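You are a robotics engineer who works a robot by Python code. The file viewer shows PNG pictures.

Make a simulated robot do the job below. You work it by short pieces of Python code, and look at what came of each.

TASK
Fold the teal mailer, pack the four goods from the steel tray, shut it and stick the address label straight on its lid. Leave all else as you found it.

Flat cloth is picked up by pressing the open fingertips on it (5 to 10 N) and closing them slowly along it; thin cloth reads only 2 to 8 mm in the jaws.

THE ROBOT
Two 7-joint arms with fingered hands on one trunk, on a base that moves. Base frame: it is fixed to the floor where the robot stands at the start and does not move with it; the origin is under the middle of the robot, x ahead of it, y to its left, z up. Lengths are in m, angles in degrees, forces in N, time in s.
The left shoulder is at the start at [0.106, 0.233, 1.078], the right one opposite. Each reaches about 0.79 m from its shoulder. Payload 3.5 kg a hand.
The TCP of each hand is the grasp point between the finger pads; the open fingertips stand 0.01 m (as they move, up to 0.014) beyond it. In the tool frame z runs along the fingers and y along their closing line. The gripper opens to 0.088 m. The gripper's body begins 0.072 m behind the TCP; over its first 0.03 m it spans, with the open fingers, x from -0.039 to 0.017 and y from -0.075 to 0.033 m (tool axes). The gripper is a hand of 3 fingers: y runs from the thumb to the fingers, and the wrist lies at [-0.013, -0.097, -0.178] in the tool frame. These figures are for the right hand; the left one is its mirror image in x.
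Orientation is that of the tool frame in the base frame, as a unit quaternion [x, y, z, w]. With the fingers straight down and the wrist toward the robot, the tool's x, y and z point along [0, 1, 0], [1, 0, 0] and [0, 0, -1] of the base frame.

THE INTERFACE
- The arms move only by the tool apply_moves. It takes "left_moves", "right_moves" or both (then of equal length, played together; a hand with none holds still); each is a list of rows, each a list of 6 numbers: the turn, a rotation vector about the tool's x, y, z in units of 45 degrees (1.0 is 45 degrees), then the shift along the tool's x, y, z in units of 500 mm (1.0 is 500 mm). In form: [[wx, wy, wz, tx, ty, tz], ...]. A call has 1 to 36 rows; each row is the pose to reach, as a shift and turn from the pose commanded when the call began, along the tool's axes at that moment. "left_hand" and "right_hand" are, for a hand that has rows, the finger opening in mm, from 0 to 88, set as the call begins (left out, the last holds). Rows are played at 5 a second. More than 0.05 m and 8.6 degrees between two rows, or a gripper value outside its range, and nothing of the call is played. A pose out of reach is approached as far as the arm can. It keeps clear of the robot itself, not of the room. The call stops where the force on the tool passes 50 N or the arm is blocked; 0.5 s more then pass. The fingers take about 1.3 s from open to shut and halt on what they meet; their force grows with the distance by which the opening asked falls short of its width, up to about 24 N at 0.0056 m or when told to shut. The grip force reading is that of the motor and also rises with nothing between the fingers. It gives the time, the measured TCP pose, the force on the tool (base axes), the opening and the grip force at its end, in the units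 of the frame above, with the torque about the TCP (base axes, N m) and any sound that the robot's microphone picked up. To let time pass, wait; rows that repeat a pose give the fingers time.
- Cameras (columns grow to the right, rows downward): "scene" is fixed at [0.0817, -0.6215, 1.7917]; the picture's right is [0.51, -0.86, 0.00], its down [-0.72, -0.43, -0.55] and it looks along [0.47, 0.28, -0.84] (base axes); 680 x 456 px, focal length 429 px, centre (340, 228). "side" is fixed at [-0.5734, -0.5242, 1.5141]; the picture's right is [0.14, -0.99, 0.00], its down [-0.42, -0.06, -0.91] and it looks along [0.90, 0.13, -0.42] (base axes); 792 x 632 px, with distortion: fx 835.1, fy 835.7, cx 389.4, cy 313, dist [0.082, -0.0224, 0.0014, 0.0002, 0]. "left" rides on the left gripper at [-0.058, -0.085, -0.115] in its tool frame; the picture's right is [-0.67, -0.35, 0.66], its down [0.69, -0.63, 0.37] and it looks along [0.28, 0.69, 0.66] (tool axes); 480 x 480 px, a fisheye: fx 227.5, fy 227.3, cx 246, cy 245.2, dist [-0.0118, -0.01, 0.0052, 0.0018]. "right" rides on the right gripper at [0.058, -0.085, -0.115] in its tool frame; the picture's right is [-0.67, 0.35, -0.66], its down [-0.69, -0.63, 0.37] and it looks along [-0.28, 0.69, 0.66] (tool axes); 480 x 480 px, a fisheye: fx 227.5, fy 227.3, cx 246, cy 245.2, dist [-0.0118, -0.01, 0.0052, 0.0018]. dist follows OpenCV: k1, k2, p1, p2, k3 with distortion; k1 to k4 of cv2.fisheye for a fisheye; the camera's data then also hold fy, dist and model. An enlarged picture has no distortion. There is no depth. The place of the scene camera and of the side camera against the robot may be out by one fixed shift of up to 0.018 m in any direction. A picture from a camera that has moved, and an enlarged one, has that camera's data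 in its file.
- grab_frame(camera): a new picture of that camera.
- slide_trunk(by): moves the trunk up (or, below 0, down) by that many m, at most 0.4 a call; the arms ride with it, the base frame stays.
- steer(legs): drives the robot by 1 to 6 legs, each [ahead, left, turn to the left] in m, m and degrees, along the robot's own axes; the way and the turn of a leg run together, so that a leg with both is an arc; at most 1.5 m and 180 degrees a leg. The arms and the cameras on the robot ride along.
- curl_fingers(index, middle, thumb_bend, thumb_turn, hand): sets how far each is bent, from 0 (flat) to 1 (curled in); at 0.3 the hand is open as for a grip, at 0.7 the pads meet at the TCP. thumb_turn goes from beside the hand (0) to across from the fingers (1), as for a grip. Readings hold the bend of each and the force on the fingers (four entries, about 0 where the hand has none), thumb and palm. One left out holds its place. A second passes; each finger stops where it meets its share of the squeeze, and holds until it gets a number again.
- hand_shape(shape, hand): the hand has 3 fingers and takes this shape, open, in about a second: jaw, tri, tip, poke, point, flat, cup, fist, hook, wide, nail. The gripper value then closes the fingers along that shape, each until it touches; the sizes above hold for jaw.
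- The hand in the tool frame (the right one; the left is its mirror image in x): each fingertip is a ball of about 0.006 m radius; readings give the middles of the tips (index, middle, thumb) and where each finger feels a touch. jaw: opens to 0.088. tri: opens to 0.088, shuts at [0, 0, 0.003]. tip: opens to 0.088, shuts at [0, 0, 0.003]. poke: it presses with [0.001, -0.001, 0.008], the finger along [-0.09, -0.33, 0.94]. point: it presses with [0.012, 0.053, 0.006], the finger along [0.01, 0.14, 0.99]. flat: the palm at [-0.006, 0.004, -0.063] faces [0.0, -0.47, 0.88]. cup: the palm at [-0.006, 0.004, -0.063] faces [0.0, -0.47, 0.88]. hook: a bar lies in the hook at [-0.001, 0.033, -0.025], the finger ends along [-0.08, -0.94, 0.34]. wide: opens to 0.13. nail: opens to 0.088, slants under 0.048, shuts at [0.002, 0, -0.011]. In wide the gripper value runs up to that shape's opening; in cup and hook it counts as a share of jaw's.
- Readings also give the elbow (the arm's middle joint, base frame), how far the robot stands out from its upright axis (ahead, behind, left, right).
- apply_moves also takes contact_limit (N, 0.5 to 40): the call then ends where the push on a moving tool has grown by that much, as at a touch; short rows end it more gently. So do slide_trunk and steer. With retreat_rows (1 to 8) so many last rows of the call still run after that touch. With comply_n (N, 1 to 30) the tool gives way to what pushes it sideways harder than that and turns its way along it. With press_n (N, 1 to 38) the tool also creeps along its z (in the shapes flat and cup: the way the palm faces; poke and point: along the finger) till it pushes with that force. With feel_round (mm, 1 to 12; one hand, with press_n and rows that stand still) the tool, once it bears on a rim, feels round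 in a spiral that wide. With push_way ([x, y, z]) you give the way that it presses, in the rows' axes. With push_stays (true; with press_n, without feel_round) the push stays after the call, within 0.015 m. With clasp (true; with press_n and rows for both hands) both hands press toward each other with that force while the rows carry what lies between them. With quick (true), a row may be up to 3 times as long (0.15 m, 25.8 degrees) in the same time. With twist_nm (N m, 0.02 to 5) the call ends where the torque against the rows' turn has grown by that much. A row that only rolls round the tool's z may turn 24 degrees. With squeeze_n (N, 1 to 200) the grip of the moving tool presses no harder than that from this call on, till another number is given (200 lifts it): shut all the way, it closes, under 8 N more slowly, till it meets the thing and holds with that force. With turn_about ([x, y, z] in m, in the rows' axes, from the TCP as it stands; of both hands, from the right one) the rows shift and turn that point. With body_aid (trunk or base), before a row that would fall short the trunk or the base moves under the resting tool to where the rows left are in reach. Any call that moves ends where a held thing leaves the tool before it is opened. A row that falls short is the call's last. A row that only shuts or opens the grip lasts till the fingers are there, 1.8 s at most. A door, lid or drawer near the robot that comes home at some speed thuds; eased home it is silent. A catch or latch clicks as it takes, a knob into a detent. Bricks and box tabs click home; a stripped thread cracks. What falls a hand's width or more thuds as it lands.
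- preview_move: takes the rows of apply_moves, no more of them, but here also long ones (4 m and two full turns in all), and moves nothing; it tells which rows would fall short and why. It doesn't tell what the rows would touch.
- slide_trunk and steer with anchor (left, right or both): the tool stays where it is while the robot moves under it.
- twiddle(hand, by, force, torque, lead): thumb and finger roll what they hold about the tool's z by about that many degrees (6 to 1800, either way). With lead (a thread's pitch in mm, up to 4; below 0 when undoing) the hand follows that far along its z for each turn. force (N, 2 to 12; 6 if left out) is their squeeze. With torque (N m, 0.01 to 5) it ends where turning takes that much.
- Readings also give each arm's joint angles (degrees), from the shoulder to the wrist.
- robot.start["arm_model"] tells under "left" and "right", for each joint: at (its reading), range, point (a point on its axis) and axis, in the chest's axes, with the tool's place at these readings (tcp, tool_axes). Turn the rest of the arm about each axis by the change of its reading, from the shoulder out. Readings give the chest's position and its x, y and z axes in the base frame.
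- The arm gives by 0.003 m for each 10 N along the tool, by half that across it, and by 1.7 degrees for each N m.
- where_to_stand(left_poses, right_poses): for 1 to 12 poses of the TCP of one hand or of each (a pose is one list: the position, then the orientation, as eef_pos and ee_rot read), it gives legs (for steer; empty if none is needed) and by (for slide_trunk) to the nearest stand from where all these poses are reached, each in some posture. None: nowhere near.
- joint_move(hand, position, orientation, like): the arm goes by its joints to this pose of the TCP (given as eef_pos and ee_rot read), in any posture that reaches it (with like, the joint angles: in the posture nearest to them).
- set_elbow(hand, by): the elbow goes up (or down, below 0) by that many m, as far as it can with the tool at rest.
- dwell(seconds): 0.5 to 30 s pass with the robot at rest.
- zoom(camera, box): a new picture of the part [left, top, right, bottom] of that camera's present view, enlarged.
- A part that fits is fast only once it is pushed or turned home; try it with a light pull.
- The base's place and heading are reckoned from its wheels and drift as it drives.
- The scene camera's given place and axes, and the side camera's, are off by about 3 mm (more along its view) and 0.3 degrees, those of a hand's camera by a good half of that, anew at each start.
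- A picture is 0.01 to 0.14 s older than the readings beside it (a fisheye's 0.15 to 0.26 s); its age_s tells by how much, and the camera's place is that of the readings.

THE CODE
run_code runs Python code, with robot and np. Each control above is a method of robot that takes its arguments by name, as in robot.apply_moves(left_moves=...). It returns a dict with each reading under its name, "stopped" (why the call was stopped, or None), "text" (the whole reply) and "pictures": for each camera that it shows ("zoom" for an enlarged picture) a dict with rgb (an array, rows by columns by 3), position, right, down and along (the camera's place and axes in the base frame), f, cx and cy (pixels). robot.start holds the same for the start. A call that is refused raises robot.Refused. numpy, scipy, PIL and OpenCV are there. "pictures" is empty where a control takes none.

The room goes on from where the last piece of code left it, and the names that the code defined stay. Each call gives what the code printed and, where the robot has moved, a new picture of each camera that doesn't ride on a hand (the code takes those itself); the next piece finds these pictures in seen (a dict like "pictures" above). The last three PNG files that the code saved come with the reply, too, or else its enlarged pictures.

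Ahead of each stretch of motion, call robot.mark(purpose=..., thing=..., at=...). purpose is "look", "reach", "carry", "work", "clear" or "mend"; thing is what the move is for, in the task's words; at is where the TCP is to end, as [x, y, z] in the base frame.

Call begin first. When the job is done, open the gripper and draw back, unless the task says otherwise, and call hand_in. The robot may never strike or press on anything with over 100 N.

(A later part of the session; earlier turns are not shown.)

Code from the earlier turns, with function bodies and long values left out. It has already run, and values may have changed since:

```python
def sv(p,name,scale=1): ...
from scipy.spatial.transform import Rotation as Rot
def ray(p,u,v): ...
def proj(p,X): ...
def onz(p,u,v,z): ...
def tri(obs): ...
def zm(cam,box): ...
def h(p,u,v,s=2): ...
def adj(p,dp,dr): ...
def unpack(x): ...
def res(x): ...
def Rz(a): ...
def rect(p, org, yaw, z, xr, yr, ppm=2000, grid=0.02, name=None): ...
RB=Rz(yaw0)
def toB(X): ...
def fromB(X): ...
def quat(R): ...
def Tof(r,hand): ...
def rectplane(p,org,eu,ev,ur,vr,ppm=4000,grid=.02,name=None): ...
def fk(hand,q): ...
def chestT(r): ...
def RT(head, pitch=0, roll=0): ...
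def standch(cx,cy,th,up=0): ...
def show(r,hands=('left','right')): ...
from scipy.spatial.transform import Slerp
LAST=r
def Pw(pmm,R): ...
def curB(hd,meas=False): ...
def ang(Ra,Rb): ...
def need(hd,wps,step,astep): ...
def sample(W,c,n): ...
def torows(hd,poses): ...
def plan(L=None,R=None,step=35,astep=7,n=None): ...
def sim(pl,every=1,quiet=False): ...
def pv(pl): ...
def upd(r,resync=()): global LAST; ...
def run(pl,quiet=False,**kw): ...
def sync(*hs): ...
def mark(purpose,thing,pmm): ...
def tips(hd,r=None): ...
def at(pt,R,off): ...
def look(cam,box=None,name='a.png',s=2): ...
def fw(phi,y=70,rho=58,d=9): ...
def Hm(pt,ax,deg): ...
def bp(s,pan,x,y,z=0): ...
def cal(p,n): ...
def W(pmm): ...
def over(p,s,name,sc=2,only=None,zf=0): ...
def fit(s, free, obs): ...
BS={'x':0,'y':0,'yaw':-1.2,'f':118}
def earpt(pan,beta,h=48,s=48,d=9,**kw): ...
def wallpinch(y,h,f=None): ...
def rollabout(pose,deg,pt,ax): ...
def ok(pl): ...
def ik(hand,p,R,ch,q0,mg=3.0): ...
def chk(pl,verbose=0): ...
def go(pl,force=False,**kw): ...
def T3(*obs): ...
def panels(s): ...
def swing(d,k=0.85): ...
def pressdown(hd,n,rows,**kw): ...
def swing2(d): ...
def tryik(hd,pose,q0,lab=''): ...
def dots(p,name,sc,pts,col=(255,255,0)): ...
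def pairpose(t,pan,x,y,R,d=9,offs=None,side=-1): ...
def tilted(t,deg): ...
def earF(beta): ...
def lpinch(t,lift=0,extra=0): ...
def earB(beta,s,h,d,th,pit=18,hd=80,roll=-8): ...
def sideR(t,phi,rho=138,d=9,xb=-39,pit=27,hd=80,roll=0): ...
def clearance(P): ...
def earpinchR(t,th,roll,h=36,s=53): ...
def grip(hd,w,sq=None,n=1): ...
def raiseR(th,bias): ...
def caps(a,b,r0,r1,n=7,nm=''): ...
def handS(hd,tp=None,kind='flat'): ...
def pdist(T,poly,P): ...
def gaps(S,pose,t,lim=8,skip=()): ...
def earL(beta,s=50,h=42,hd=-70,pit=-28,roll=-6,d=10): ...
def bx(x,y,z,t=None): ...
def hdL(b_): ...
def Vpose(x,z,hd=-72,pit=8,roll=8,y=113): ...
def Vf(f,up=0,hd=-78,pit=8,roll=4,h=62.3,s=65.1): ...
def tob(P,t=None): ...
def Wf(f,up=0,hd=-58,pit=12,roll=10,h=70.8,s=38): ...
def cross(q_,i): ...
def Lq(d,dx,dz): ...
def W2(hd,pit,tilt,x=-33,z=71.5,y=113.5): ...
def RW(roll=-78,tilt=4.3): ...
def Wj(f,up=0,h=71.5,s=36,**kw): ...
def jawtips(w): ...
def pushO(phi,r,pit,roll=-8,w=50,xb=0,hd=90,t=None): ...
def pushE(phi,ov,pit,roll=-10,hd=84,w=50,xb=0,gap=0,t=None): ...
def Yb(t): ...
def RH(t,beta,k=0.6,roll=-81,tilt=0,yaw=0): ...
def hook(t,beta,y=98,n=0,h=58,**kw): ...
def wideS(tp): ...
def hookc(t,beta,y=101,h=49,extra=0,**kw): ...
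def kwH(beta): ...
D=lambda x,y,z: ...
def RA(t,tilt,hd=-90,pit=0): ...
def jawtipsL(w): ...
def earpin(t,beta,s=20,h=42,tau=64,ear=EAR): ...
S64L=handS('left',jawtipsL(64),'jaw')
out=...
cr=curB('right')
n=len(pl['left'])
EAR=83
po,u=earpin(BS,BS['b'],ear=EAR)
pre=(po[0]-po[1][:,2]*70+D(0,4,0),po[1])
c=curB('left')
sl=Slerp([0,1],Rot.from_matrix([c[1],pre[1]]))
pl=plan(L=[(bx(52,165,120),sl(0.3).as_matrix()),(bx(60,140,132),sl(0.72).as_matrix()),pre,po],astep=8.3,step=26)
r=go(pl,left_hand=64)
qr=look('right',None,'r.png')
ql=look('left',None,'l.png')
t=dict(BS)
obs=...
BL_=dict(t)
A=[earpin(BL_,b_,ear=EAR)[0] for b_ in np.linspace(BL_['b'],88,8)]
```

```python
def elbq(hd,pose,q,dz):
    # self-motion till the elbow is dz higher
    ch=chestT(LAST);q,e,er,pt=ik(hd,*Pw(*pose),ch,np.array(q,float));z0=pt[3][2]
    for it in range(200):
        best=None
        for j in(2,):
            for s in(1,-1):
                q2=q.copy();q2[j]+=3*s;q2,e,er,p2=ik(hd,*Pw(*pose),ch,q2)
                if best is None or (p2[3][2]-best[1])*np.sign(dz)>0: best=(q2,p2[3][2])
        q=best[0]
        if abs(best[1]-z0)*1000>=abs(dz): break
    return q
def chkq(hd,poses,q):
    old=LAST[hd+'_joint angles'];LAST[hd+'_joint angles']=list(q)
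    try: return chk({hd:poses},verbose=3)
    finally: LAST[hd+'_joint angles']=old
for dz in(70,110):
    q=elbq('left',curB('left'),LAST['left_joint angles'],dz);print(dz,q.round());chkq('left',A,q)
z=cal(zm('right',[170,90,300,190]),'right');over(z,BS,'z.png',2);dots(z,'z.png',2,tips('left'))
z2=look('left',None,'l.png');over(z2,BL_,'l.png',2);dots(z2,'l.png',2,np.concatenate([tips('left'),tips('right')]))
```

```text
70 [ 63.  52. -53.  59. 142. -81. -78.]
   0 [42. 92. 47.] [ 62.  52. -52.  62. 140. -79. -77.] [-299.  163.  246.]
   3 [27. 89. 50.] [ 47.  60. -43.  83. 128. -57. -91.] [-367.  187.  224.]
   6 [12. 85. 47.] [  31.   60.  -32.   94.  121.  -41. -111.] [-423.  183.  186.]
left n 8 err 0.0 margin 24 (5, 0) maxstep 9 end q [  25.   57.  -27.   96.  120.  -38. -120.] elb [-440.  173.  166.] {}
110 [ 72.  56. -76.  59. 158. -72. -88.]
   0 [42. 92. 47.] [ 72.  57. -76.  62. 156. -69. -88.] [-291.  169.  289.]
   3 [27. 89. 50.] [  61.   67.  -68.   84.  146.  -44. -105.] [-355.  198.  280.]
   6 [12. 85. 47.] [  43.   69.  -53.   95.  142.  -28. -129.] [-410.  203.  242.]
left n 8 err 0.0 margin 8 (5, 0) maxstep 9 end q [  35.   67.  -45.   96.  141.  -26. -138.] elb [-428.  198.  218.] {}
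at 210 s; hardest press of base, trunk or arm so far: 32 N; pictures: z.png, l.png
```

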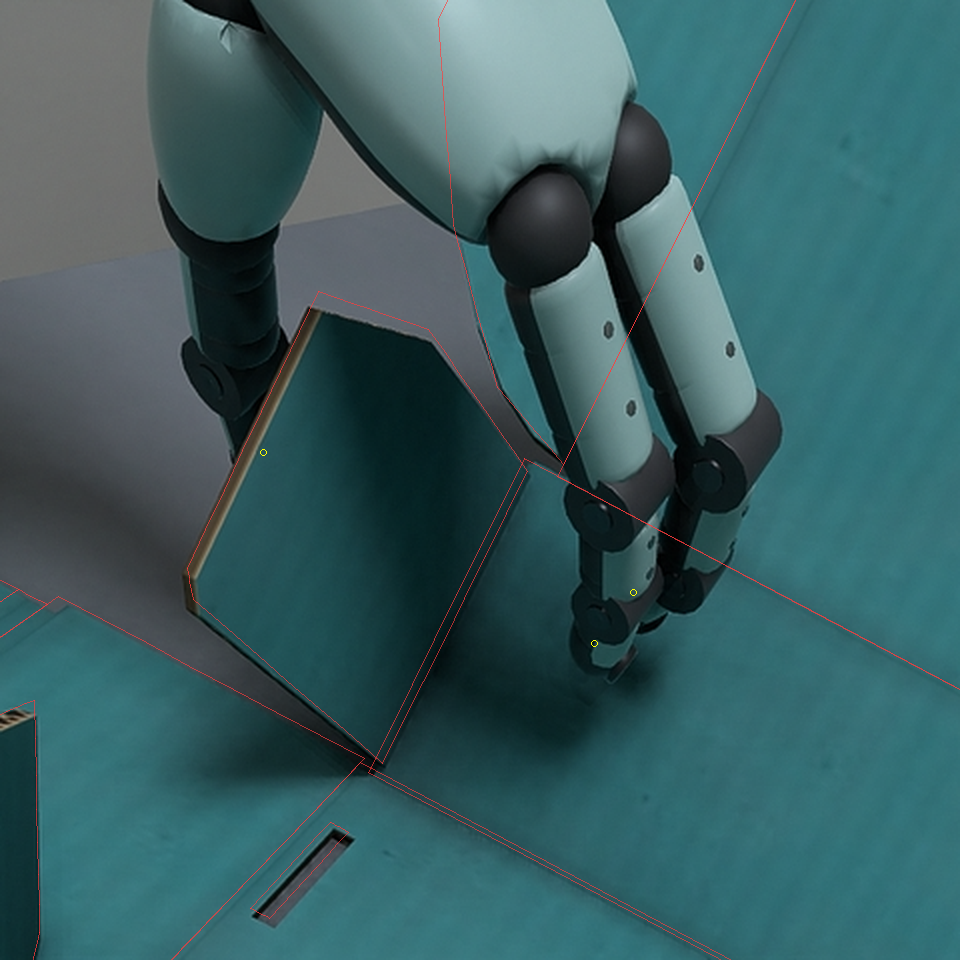

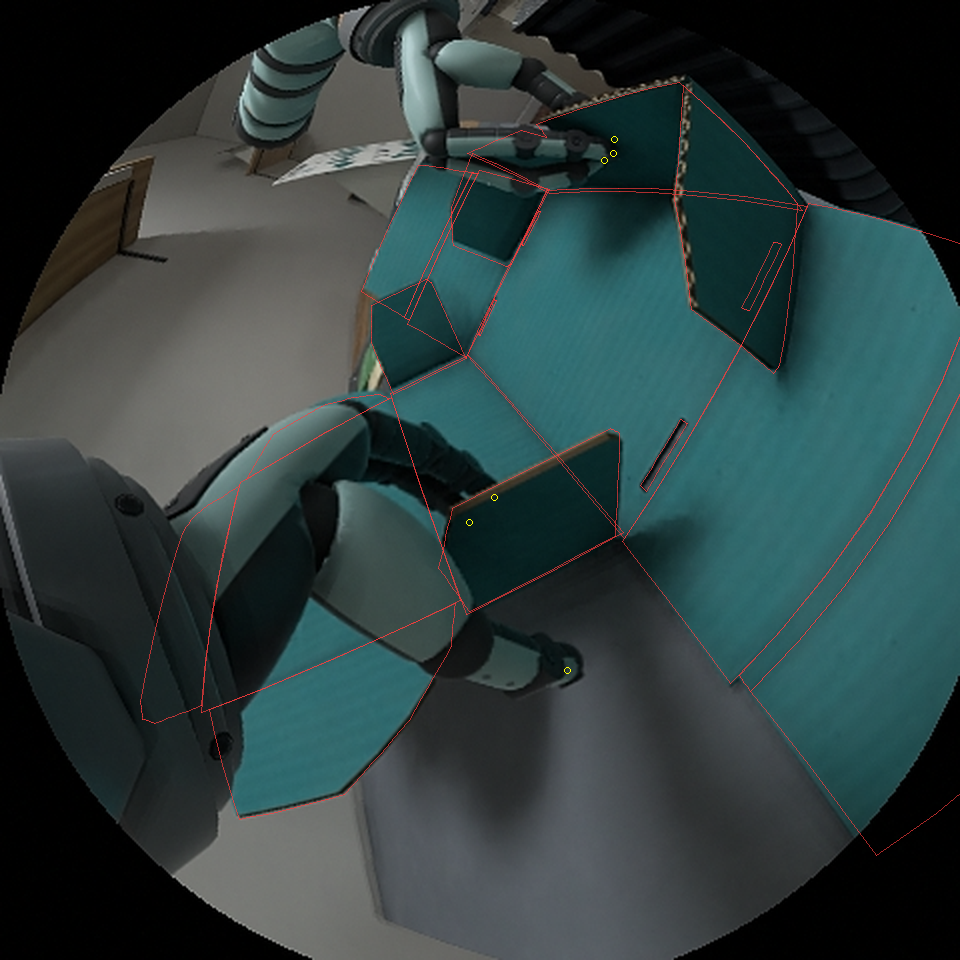

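```python
BL_.update(y=-38.3)
r=robot.set_elbow(hand='left',by=0.06);upd(r);show(r,('left',))
po,u=earpin(BL_,BL_['b'],ear=EAR)
r=run({'left':[po]},left_hand=0,squeeze_n=30)
print(r['left_finger forces'],r['left_fingertips'],r['left_ft_torque'],r['right_force'])
```

```text
t 210.8 stopped: None
  left B mm [44.7 99.2 47.4] F [0.2 0.8 0.5] w 62.6 g 0.0 elb [-295.  157.  239.] q [ 60.  51. -46.  60. 138. -84. -75.]
   hardest press of base, trunk or arm so far: 32 N | stops so far: 1
t 211.4 stopped: None
  left B mm [42.5 96.2 47.4] F [ 0.2  0.2 -0.1] w 50.6 g 0.1 elb [-303.  156.  236.] q [ 59.  51. -46.  62. 136. -82. -74.]
   left joints allow a turn about the tool's z of: [170.0, -50.0] | hardest press of base, trunk or arm so far: 32 N | stops so far: 1
[0.0, 0.0, 0.0, 0.0, 0.0, 0.0] [[-0.0053, 0.0315, 0.0032], [0.009, 0.0317, 0.0024], [0.0, -0.0324, 0.0027]] [0.02, 0.02, 0.0] [-0.8, -0.9, 8.3]
at 212 s; hardest press of base, trunk or arm so far: 32 N; pictures: scene, side
```

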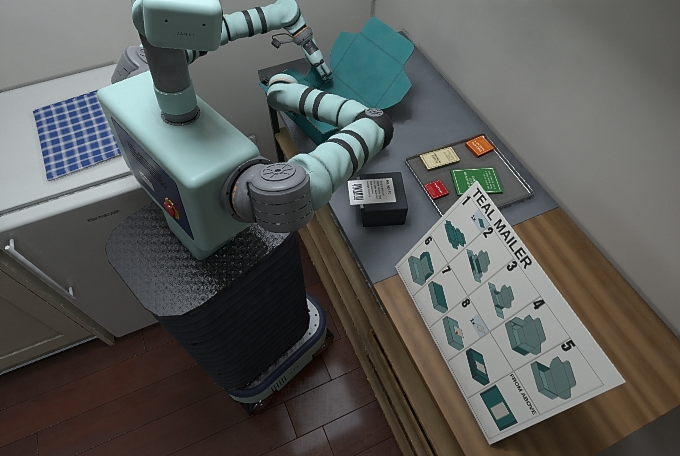

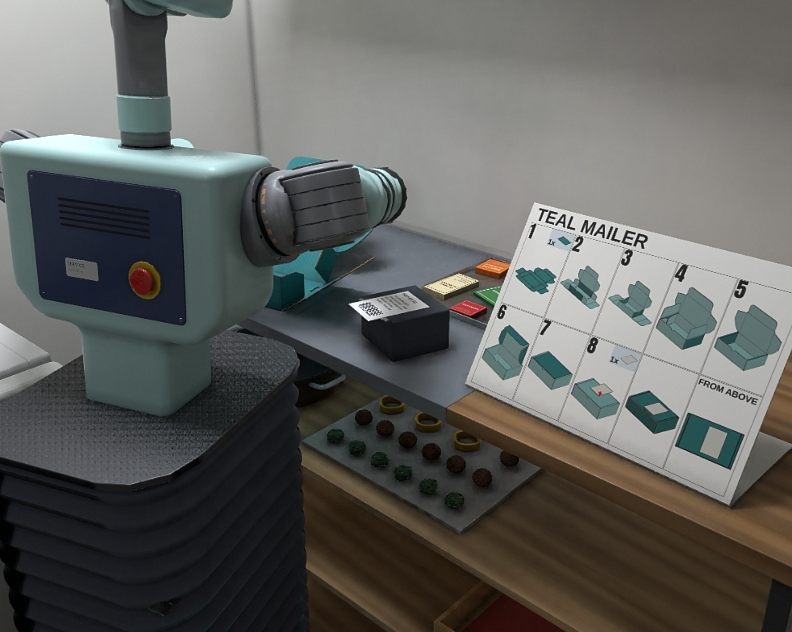

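```python
r=grip('left',0,30);show(r);print(r['left_fingertips'],r['left_ft_torque'])
BL_['ebL']=EAR
ql=look('left',None,'l.png');over(ql,BL_,'l.png',2)
z=cal(zm('right',[170,90,300,190]),'right');over(z,BL_,'z.png',2)
```

```text
t 214.2 left w 0.0 [14.1, 8.9, 0.0, 0.0, 21.5, 0.0] None
t 214.2 stopped: None
  left B mm [42.5 96.  47.1] F [-0.6 -2.3  0.5] w 0.0 g 23.5 elb [-303.  160.  236.] q [ 59.  51. -46.  62. 136. -83. -74.]
  right B mm [-94.4 -25.7  43.7] F [0.4 0.4 8.5] w 0.0 g 24.0 elb [ -37. -381.  261.] q [ 85.  11. -84.  94.  64. -89. 152.]
   left joints allow a turn about the tool's z of: [170.0, -50.0] | hardest press of base, trunk or arm so far: 32 N | stops so far: 1
[[-0.0049, 0.0027, 0.0033], [0.0112, 0.0034, 0.0028], [-0.0003, -0.0071, 0.0024]] [-0.05, -0.02, -0.06]
at 214 s; hardest press of base, trunk or arm so far: 32 N; pictures: scene, side, l.png, z.png
```

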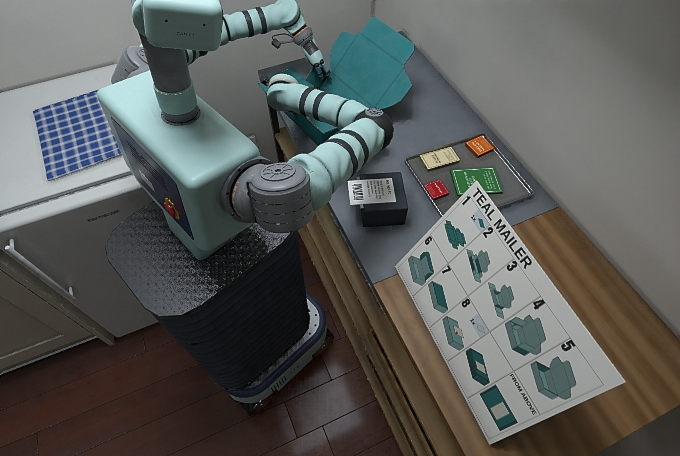

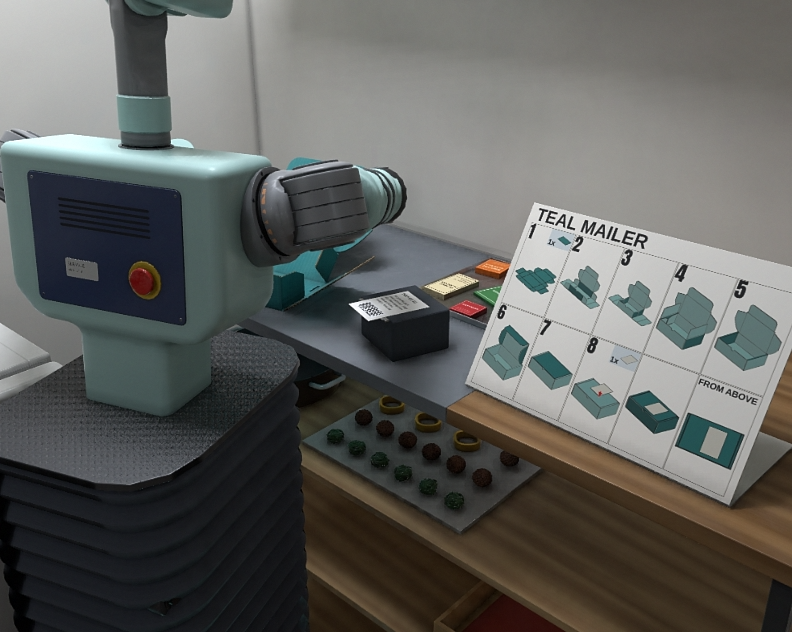

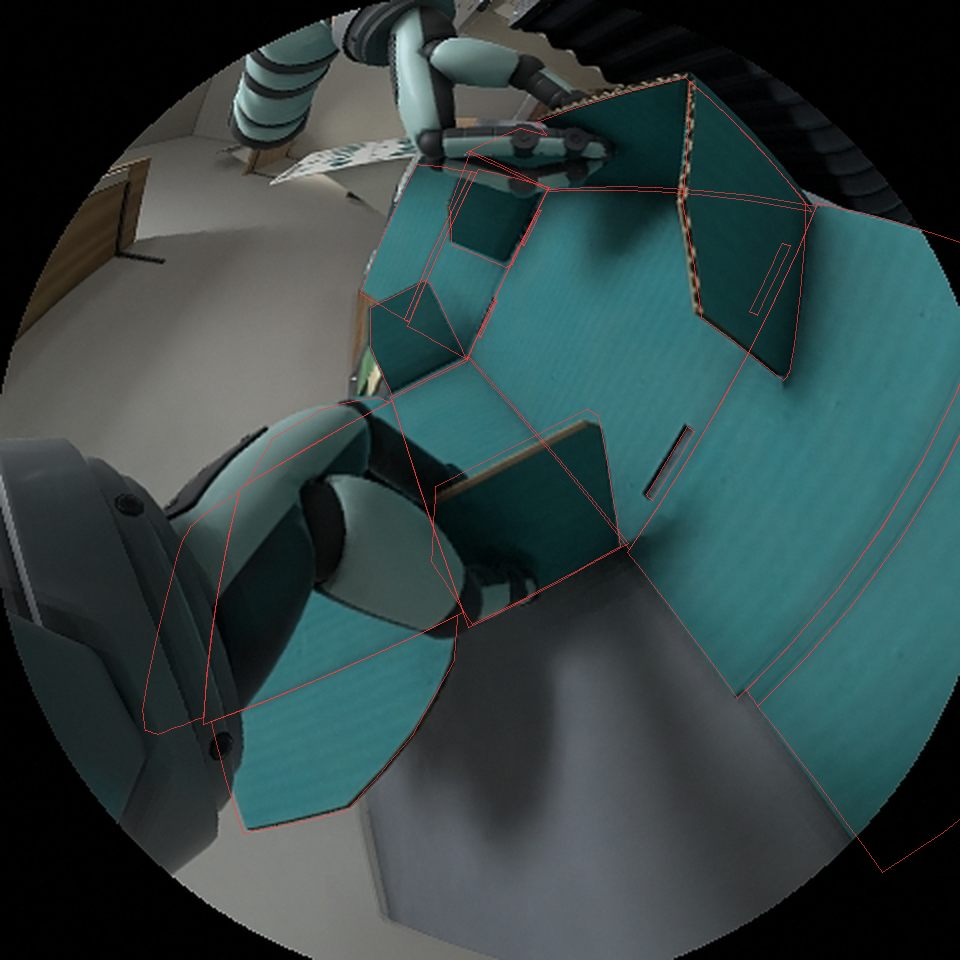

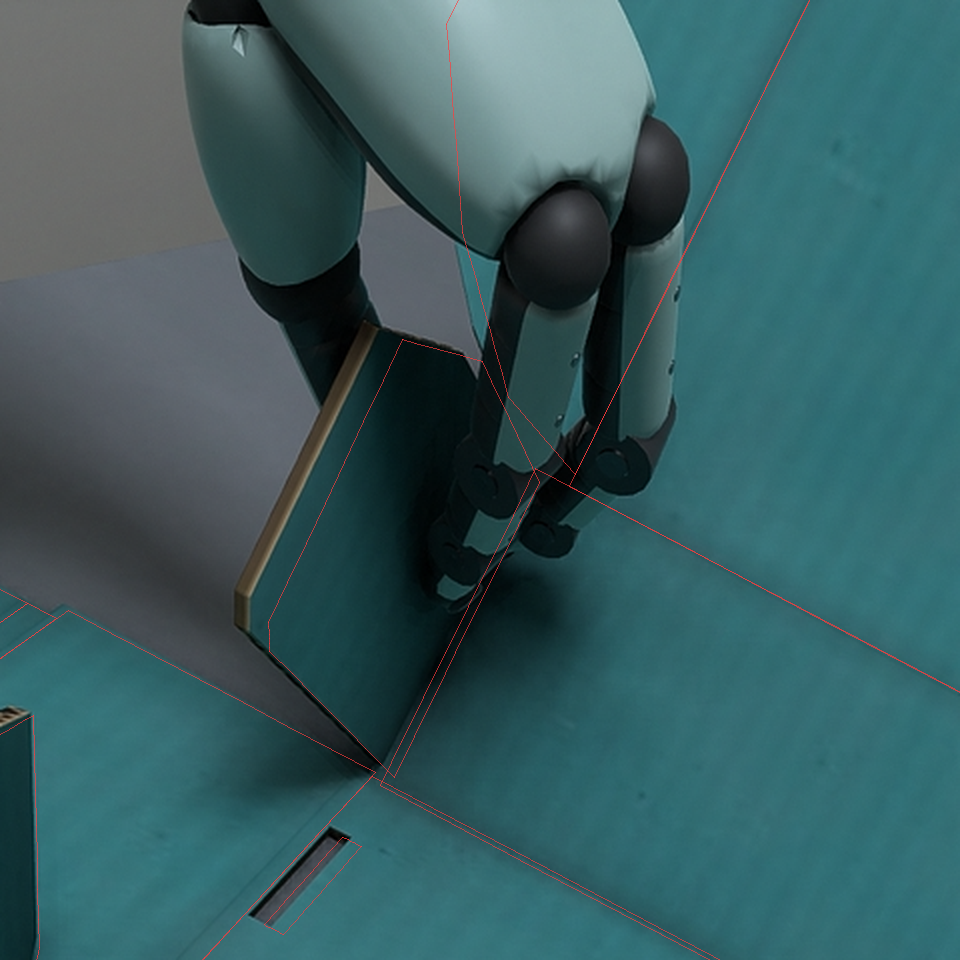

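```python
BS.update(x=-18.8,y=-36.3,yaw=13.2,b=43.6,ebL=80,efL=70,lid=0.1)
c=curB('left');Hb=bx(74,0,1.5)
c=(c[0]+D(0,1,0),c[1])
A=[rollabout(c,-(b_-43.6),Hb,Yb(BS)) for b_ in(50,57,64,71,77,82,86)]
mark('work','back wall of the mailer',A[-1][0])
r=go({'left':A});show(r,('right',))
print(r['left_finger forces'],r['left_fingertips'],RB.T@np.array(r['left_ft_torque']))
BS['b']=86
ql=look('left',None,'l.png');over(ql,BS,'l.png',2)
qr=look('right',None,'r.png');over(qr,BS,'r.png',2)
z=cal(zm('right',[100,90,260,240]),'right');sv(z,'z.png',2)
```

```text
left n 7 err 0.0 margin 32 (5, 0) maxstep 8 end q [  25.   54.  -22.   94.  117.  -45. -114.] elb [-436.  165.  153.] {}
  ! left off by 2.5 mm 0.6 deg
t 216.0 stopped: None
  left B mm [10.3 89.8 45.4] F [0.6 0.2 2.6] w 0.0 g 23.9 elb [-437.  164.  159.] q [  25.   55.  -23.   94.  118.  -44. -115.]
   left joints allow a turn about the tool's z of: [150.0, -150.0] | hardest press of base, trunk or arm so far: 32 N | stops so far: 1
t 216.0 stopped: None
  right B mm [-94.7 -25.7  43.6] F [0.  1.2 8.2] w 0.0 g 24.4 elb [ -37. -381.  261.] q [ 85.  11. -84.  94.  64. -89. 151.]
   left joints allow a turn about the tool's z of: [150.0, -150.0] | hardest press of base, trunk or arm so far: 32 N | stops so far: 1
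[14.5, 8.4, 0.0, 0.0, 22.5, 0.0] [[-0.0049, 0.0027, 0.0033], [0.0112, 0.0034, 0.0028], [0.001, -0.0076, 0.0026]] [-0.0082 -0.0057  0.    ]
at 216 s; hardest press of base, trunk or arm so far: 32 N; pictures: scene, side, l.png, r.png, z.png
```

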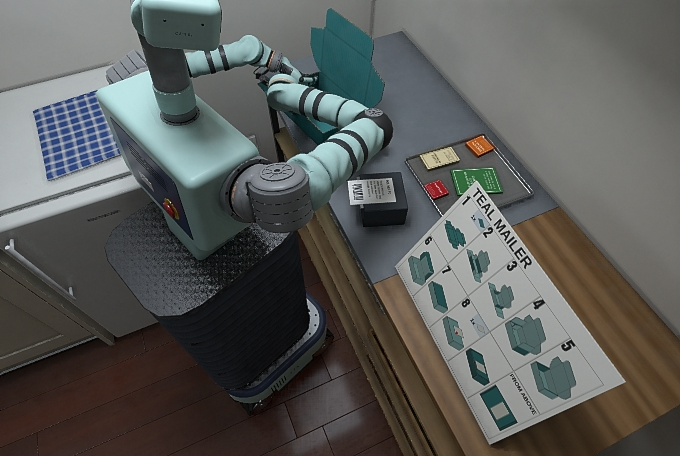

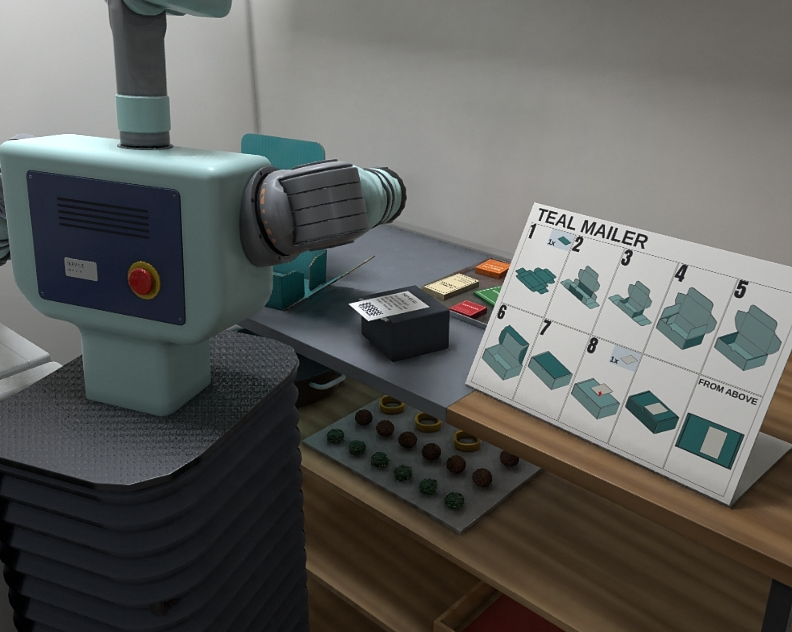

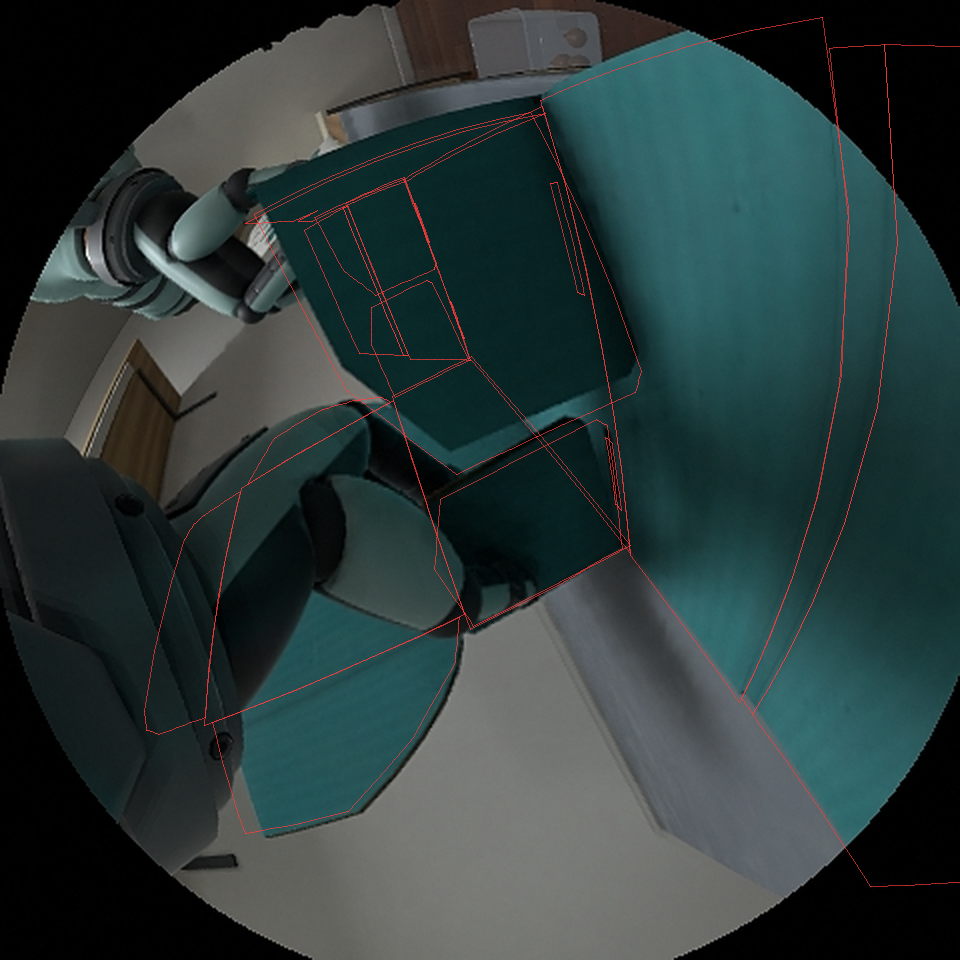

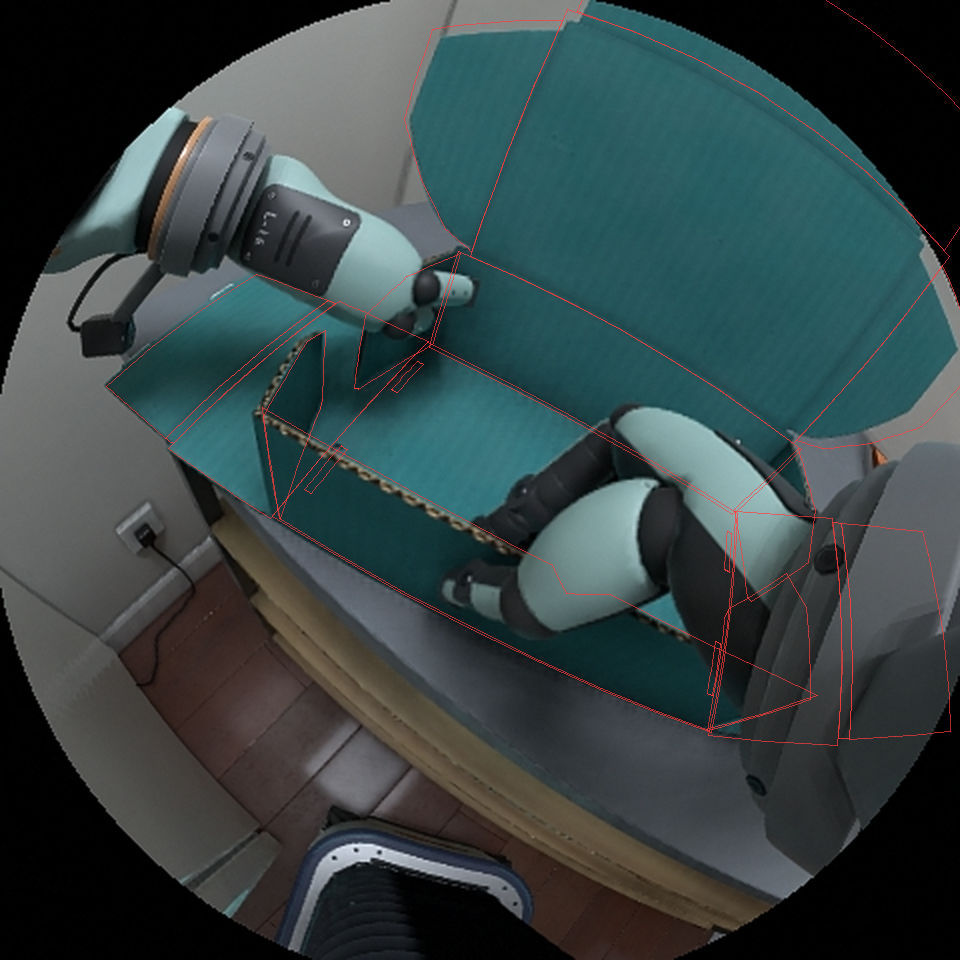

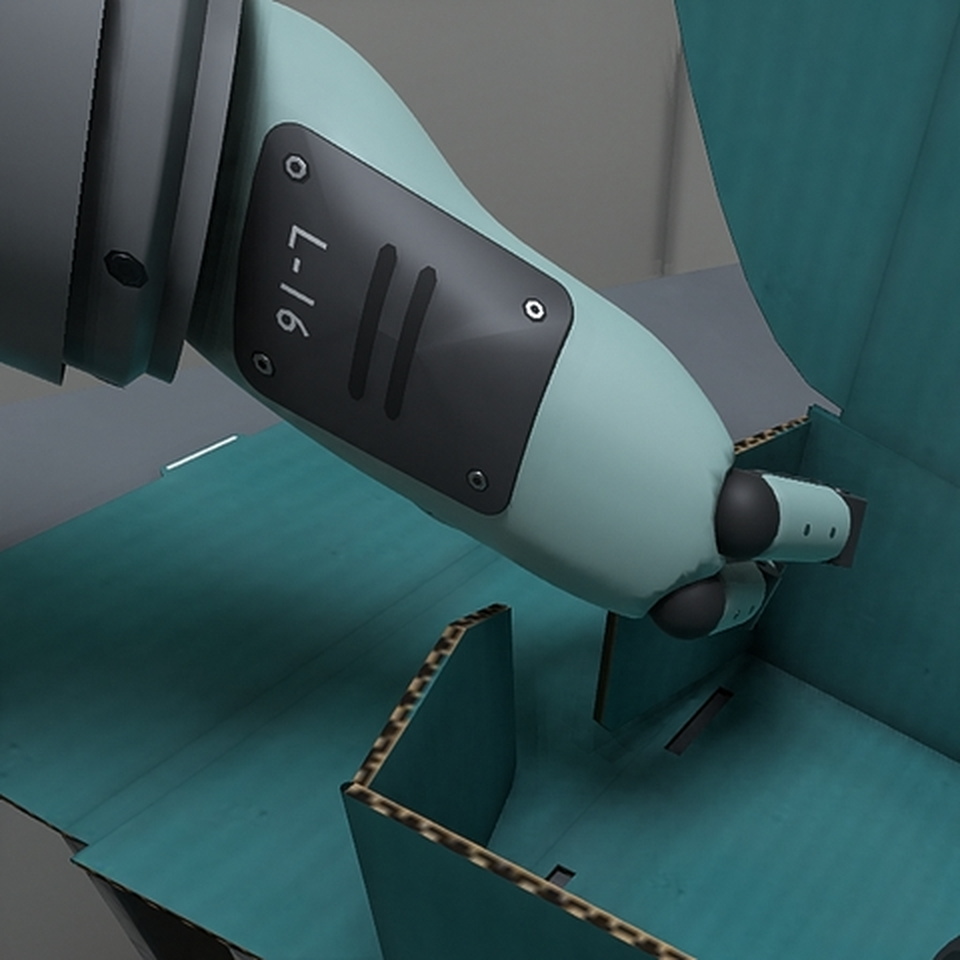

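```python
ps=look('scene',[270,20,420,170],'s.png',2)
t=dict(BS,b=82)
obs=[(ql,2,'efL',-81,184,-1.5,632,365),(ql,2,'efL',-126,184,-1.5,452,450),(ql,2,'efL',-139,158,-1.5,338,365),(ql,2,'f',-144.5,113,-1.5,248,192),(ql,2,'ebL',80,184,-1.5,570,418),(ql,2,'oL',75.5,186.5,0,737,703),(ql,2,'dL',261,166,0,266,837),(ql,2,'dL',207,166,0,362,813),(ql,2,'oL',-76,115.5,0,541,97),
 (qr,2,'f',-144.5,113,-1.5,257,413),(qr,2,'b',75.5,113,0,429,339),(qr,2,'efL',-126,184,0,323,333),(qr,2,'dL',261,166,0,442,37),(qr,2,'lid',288.5,105.5,0,568,22),(qr,2,'b',142.5,113,0,461,247),(qr,2,'b',142.5,-113,0,794,435),(qr,2,'dR',207,-166,0,955,347)]
fit(t,['x','y','yaw','b','f','ebL','efL','lid'],obs);over(ps,t,'s.png',2)
p,R=curB('left',True);print(tob(p,t),curB('left')[0]-p)
for X,Y in[(-126,184),(-132.5,171),(-139,158),(-141,135)]: print((R.T@(bp(t,'efL',X,Y,-1.5)-p)).round(1))
```

```text
{'x': -14.5, 'y': -37.5, 'yaw': 15.9, 'b': 82.3, 'f': 90.2, 'ebL': 83.1, 'efL': 68.7, 'lid': -1.2} res [ 3.6  2.9  1.7  3.9  1.1  2.3  3.   2.3  3.   4.7  4.3  0.4  3.1  3.   1.9  2.  50.1]
[ 58.6987 115.6241  45.4   ] [-1.8355 -1.7085 -0.0627]
[-27.8 -11.6 -64.5]
[-27.6  -4.8 -77.3]
[-27.5   1.9 -90.2]
[ -35.5   13.7 -108.3]
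at 216 s; hardest press of base, trunk or arm so far: 32 N; pictures: s.png
```

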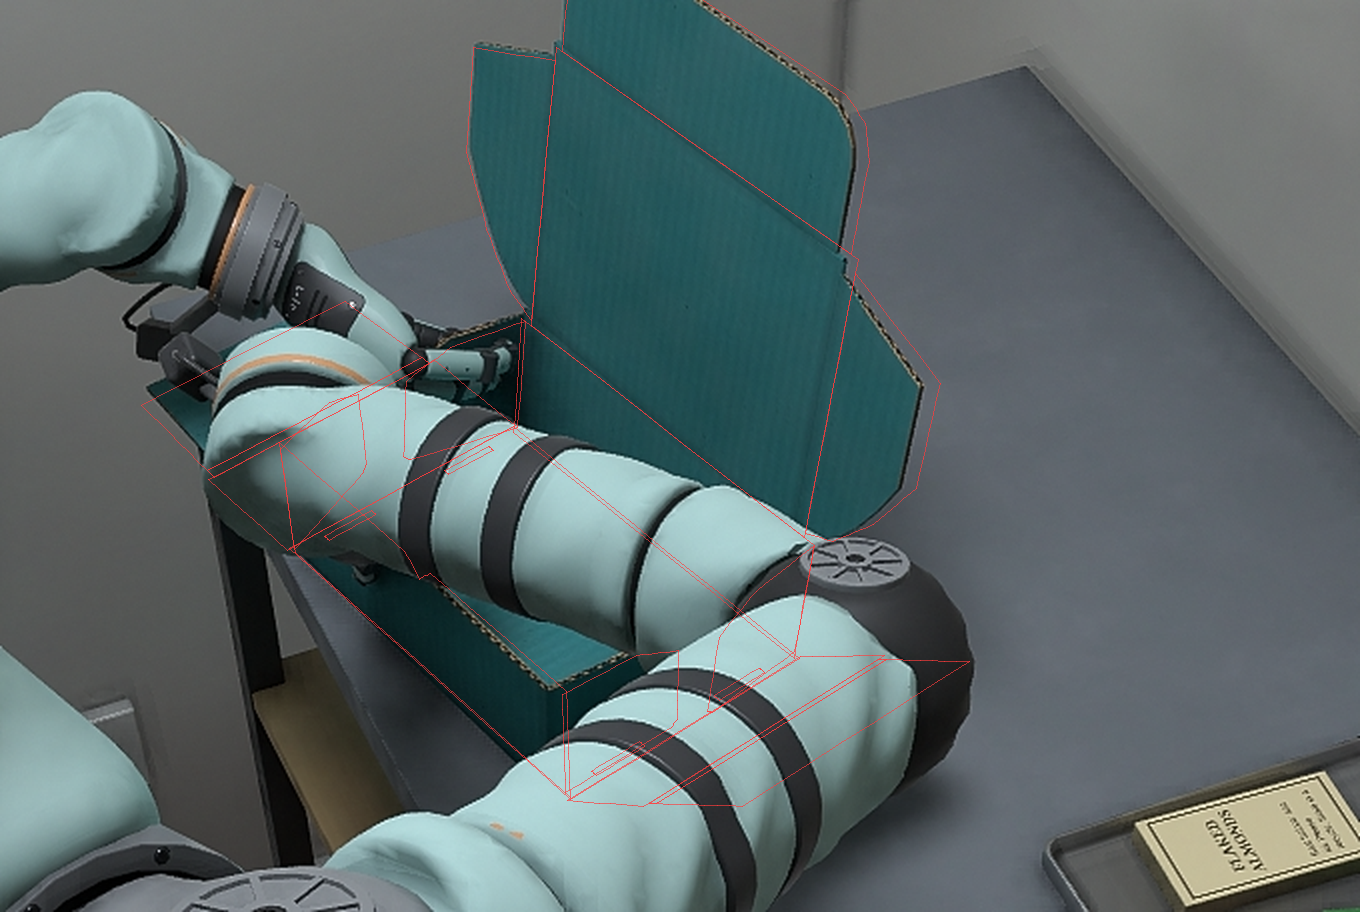

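```python
t=dict(BS,b=82);fit(t,['x','y','yaw','b','f','ebL','efL','lid'],obs[:-1]);BS.update(t)
c=curB('left');Hb=bx(74,0,1.5)
a=rollabout(c,-2.5,Hb,Yb(BS))
A=[(a[0]+[0,0,-2],a[1]),(a[0]+[0,0,-4.5],a[1]),(a[0]+[0,0,-4.5],a[1])]
mark('work','back wall of the mailer',A[-1][0])
r=go({'left':A});show(r,('right',))
print(r['left_finger forces'],r['left_touch'],RB.T@np.array(r['left_ft_torque']))
BS['b']=87
ql=look('left',None,'l.png');over(ql,BS,'l.png',2)
qr=look('right',None,'r.png');over(qr,BS,'r.png',2)
z=cal(zm('right',[100,90,260,240]),'right');sv(z,'z.png',2)
p,R=curB('left',True);print(tob(p),curB('left')[0]-p)
for X,Y in[(-126,184),(-132.5,171),(-139,158),(-141,135)]: print((R.T@(bp(BS,'efL',X,Y,-1.5)-p)).round(1))
```

```text
{'x': -17.9, 'y': -37.6, 'yaw': 14.9, 'b': 79.7, 'f': 90.9, 'ebL': 82.0, 'efL': 69.8, 'lid': 2.0} res [2.8 2.2 1.5 3.4 1.5 2.3 2.5 2.  2.5 3.2 5.1 0.9 1.8 2.8 1.3 2.7]
left n 3 err 0.0 margin 46 (5, 2) maxstep 3 end q [  23.   53.  -22.   94.  118.  -43. -119.] elb [-442.  161.  147.] {'fridge': 124}
  ! left off by 5.0 mm 0.4 deg
t 217.1 stopped: None
  left B mm [ 8.  88.1 44.9] F [-0.7 -0.4 10.3] w 0.0 g 24.3 elb [-441.  161.  151.] q [  23.   53.  -21.   95.  118.  -43. -119.]
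   left joints allow a turn about the tool's z of: [140.0, -140.0] | hardest press of base, trunk or arm so far: 32 N | stops so far: 1
t 217.1 stopped: None
  right B mm [-95.2 -26.   43.4] F [0.7 1.1 7.7] w 0.0 g 23.3 elb [ -34. -382.  262.] q [ 85.  11. -84.  94.  64. -88. 151.]
   left joints allow a turn about the tool's z of: [140.0, -140.0] | hardest press of base, trunk or arm so far: 32 N | stops so far: 1
[14.8, 9.1, 0.0, 0.0, 24.1, 0.0] [[-0.005, -0.0008, 0.0025], [0.0099, -0.0019, 0.0023], [0.0008, -0.0037, 0.0016]] [0.0025 0.0139 0.03  ]
[ 57.3846 114.8059  44.9   ] [-1.4265 -0.5158 -4.8123]
[-24.3 -12.8 -63. ]
[-23.5  -6.5 -76.1]
[-22.7  -0.3 -89.2]
[ -29.8   10.8 -108.1]
at 217 s; hardest press of base, trunk or arm so far: 32 N; pictures: scene, side, l.png, r.png, z.png
```

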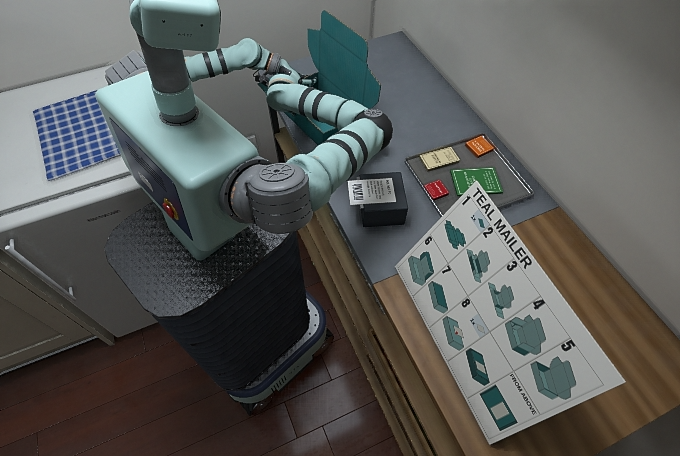

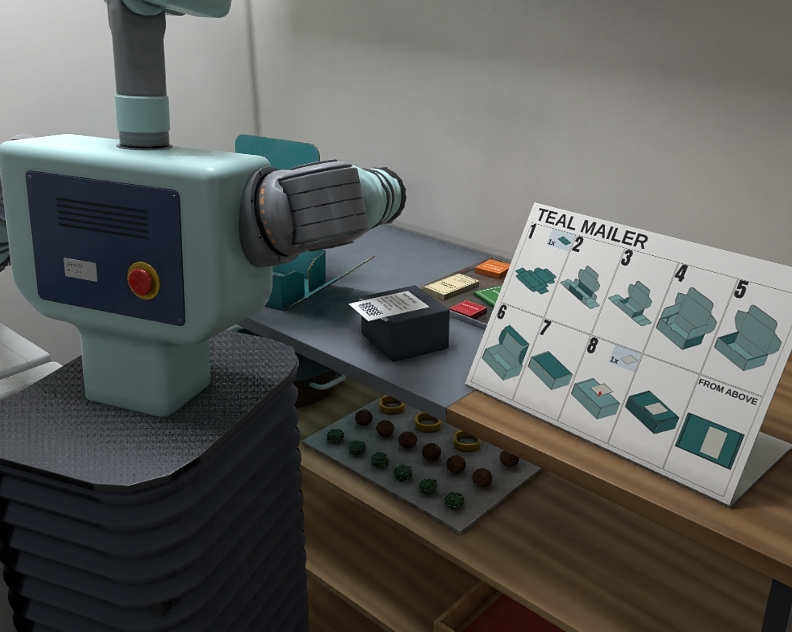

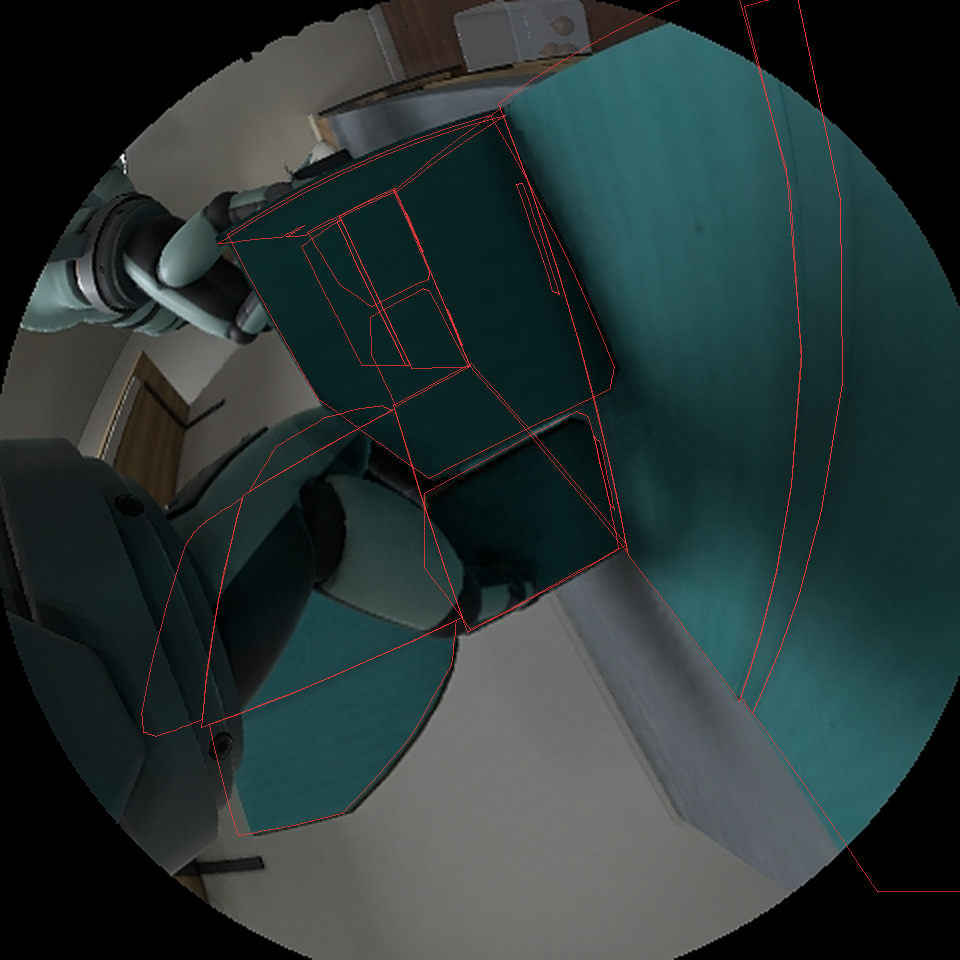

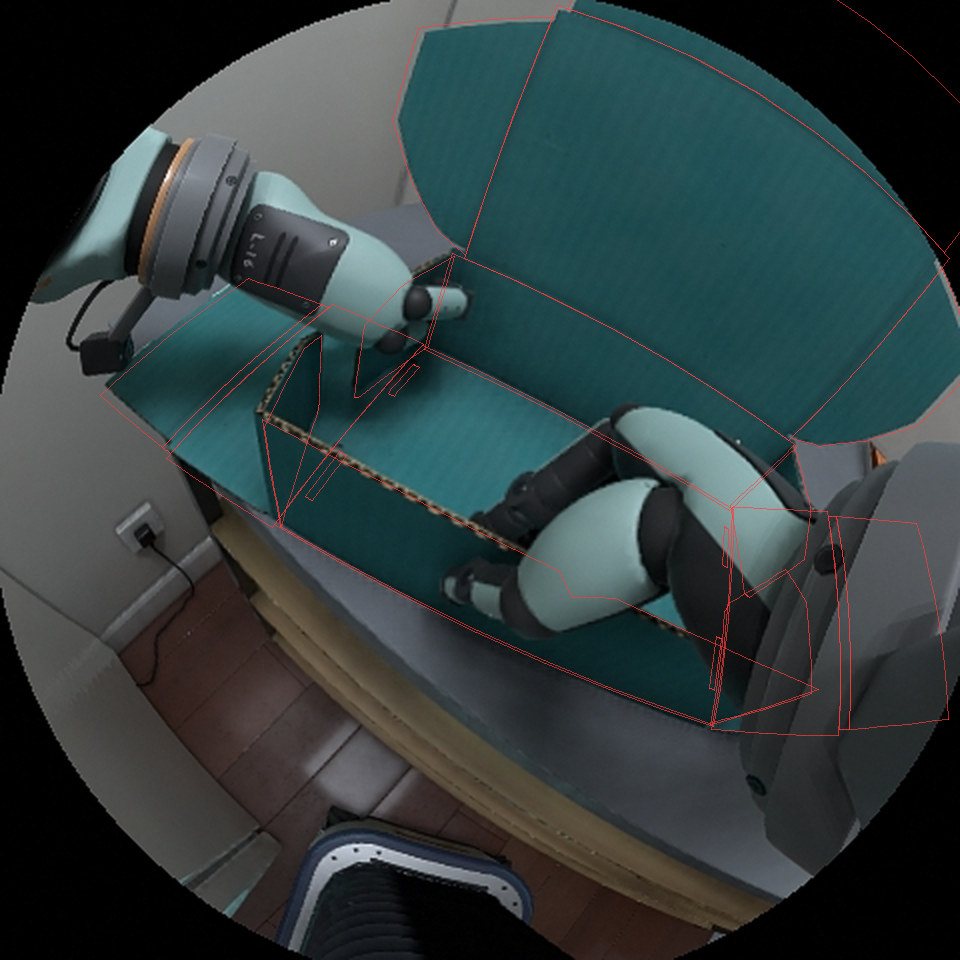

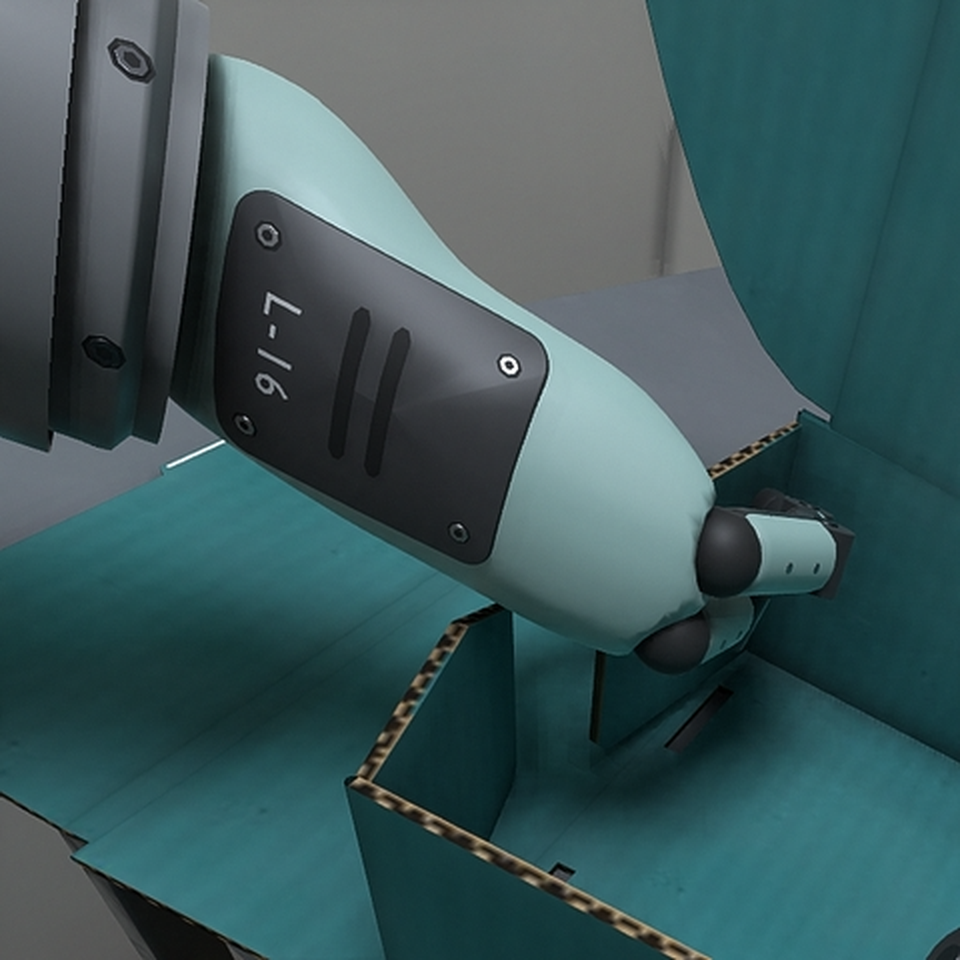

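```python
c=curB('left');a=rollabout(c,-2.5,Hb,Yb(BS))
A=[(a[0]+[0,0,-1.8],a[1])]*2
r=go({'left':A});print(r['left_finger forces'],RB.T@np.array(r['left_ft_torque']))
c=curB('right');m=curB('right',True)
up=(m[0]-m[1][:,2]*60+[0,0,4],c[1])
mark('clear','front wall of the mailer',up[0])
pl={'right':[(c[0]+[0,0,3.5],c[1]),(c[0]+[0,0,4],c[1]),(m[0]-m[1][:,2]*18+[0,0,2],c[1]),(m[0]-m[1][:,2]*40+[0,0,3],c[1]),up]}
r=go(pl,right_hand=50);show(r,('left',));print(r['left_finger forces'],RB.T@np.array(r['left_ft_torque']))
BS['b']=88
ql=look('left',None,'l.png');over(ql,BS,'l.png',2)
qr=look('right',None,'r.png');over(qr,BS,'r.png',2)
ps=look('scene',[270,20,420,170],'s.png',2);over(ps,BS,'s.png',2)
```

```text
left n 2 err 0.0 margin 46 (5, 1) maxstep 4 end q [  22.   51.  -20.   94.  118.  -43. -123.] elb [-447.  154.  137.] {'fridge': 115}
  ! left off by 5.6 mm 0.8 deg
t 218.0 stopped: None
  left B mm [ 5.8 88.6 42.8] F [-1.8 -2.3 13.4] w 0.0 g 24.0 elb [-448.  153.  142.] q [  21.   52.  -19.   95.  118.  -43. -123.]
   left joints allow a turn about the tool's z of: [140.0, -130.0] | hardest press of base, trunk or arm so far: 32 N | stops so far: 1
[15.5, 9.3, 0.0, 0.0, 24.0, 0.1] [-0.0025 -0.0139  0.    ]
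right n 5 err 0.0 margin 20 (7, 4) maxstep 3 end q [ 89.  18. -79. 102.  73. -93. 152.] elb [ -20. -405.  300.] {}
t 219.6 stopped: None
  right B mm [-82.7 -48.7 102.1] F [-0.5 -0.3 -0.5] w 51.0 g 0.0 elb [ -15. -410.  293.] q [ 89.  18. -79. 102.  73. -94. 152.]
   right joints allow a turn about the tool's z of: [20.0, -210.0] | hardest press of base, trunk or arm so far: 32 N | stops so far: 1
t 219.6 stopped: None
  left B mm [ 6.1 88.7 42.9] F [-1.2 -1.4 14.1] w 0.0 g 23.5 elb [-447.  155.  142.] q [  21.   52.  -19.   95.  118.  -43. -123.]
   right joints allow a turn about the tool's z of: [20.0, -210.0] | hardest press of base, trunk or arm so far: 32 N | stops so far: 1
[16.0, 9.6, 0.1, 0.0, 24.5, 0.5] [0.01   0.0557 0.    ]
at 220 s; hardest press of base, trunk or arm so far: 32 N; pictures: scene, side, l.png, r.png, s.png
```

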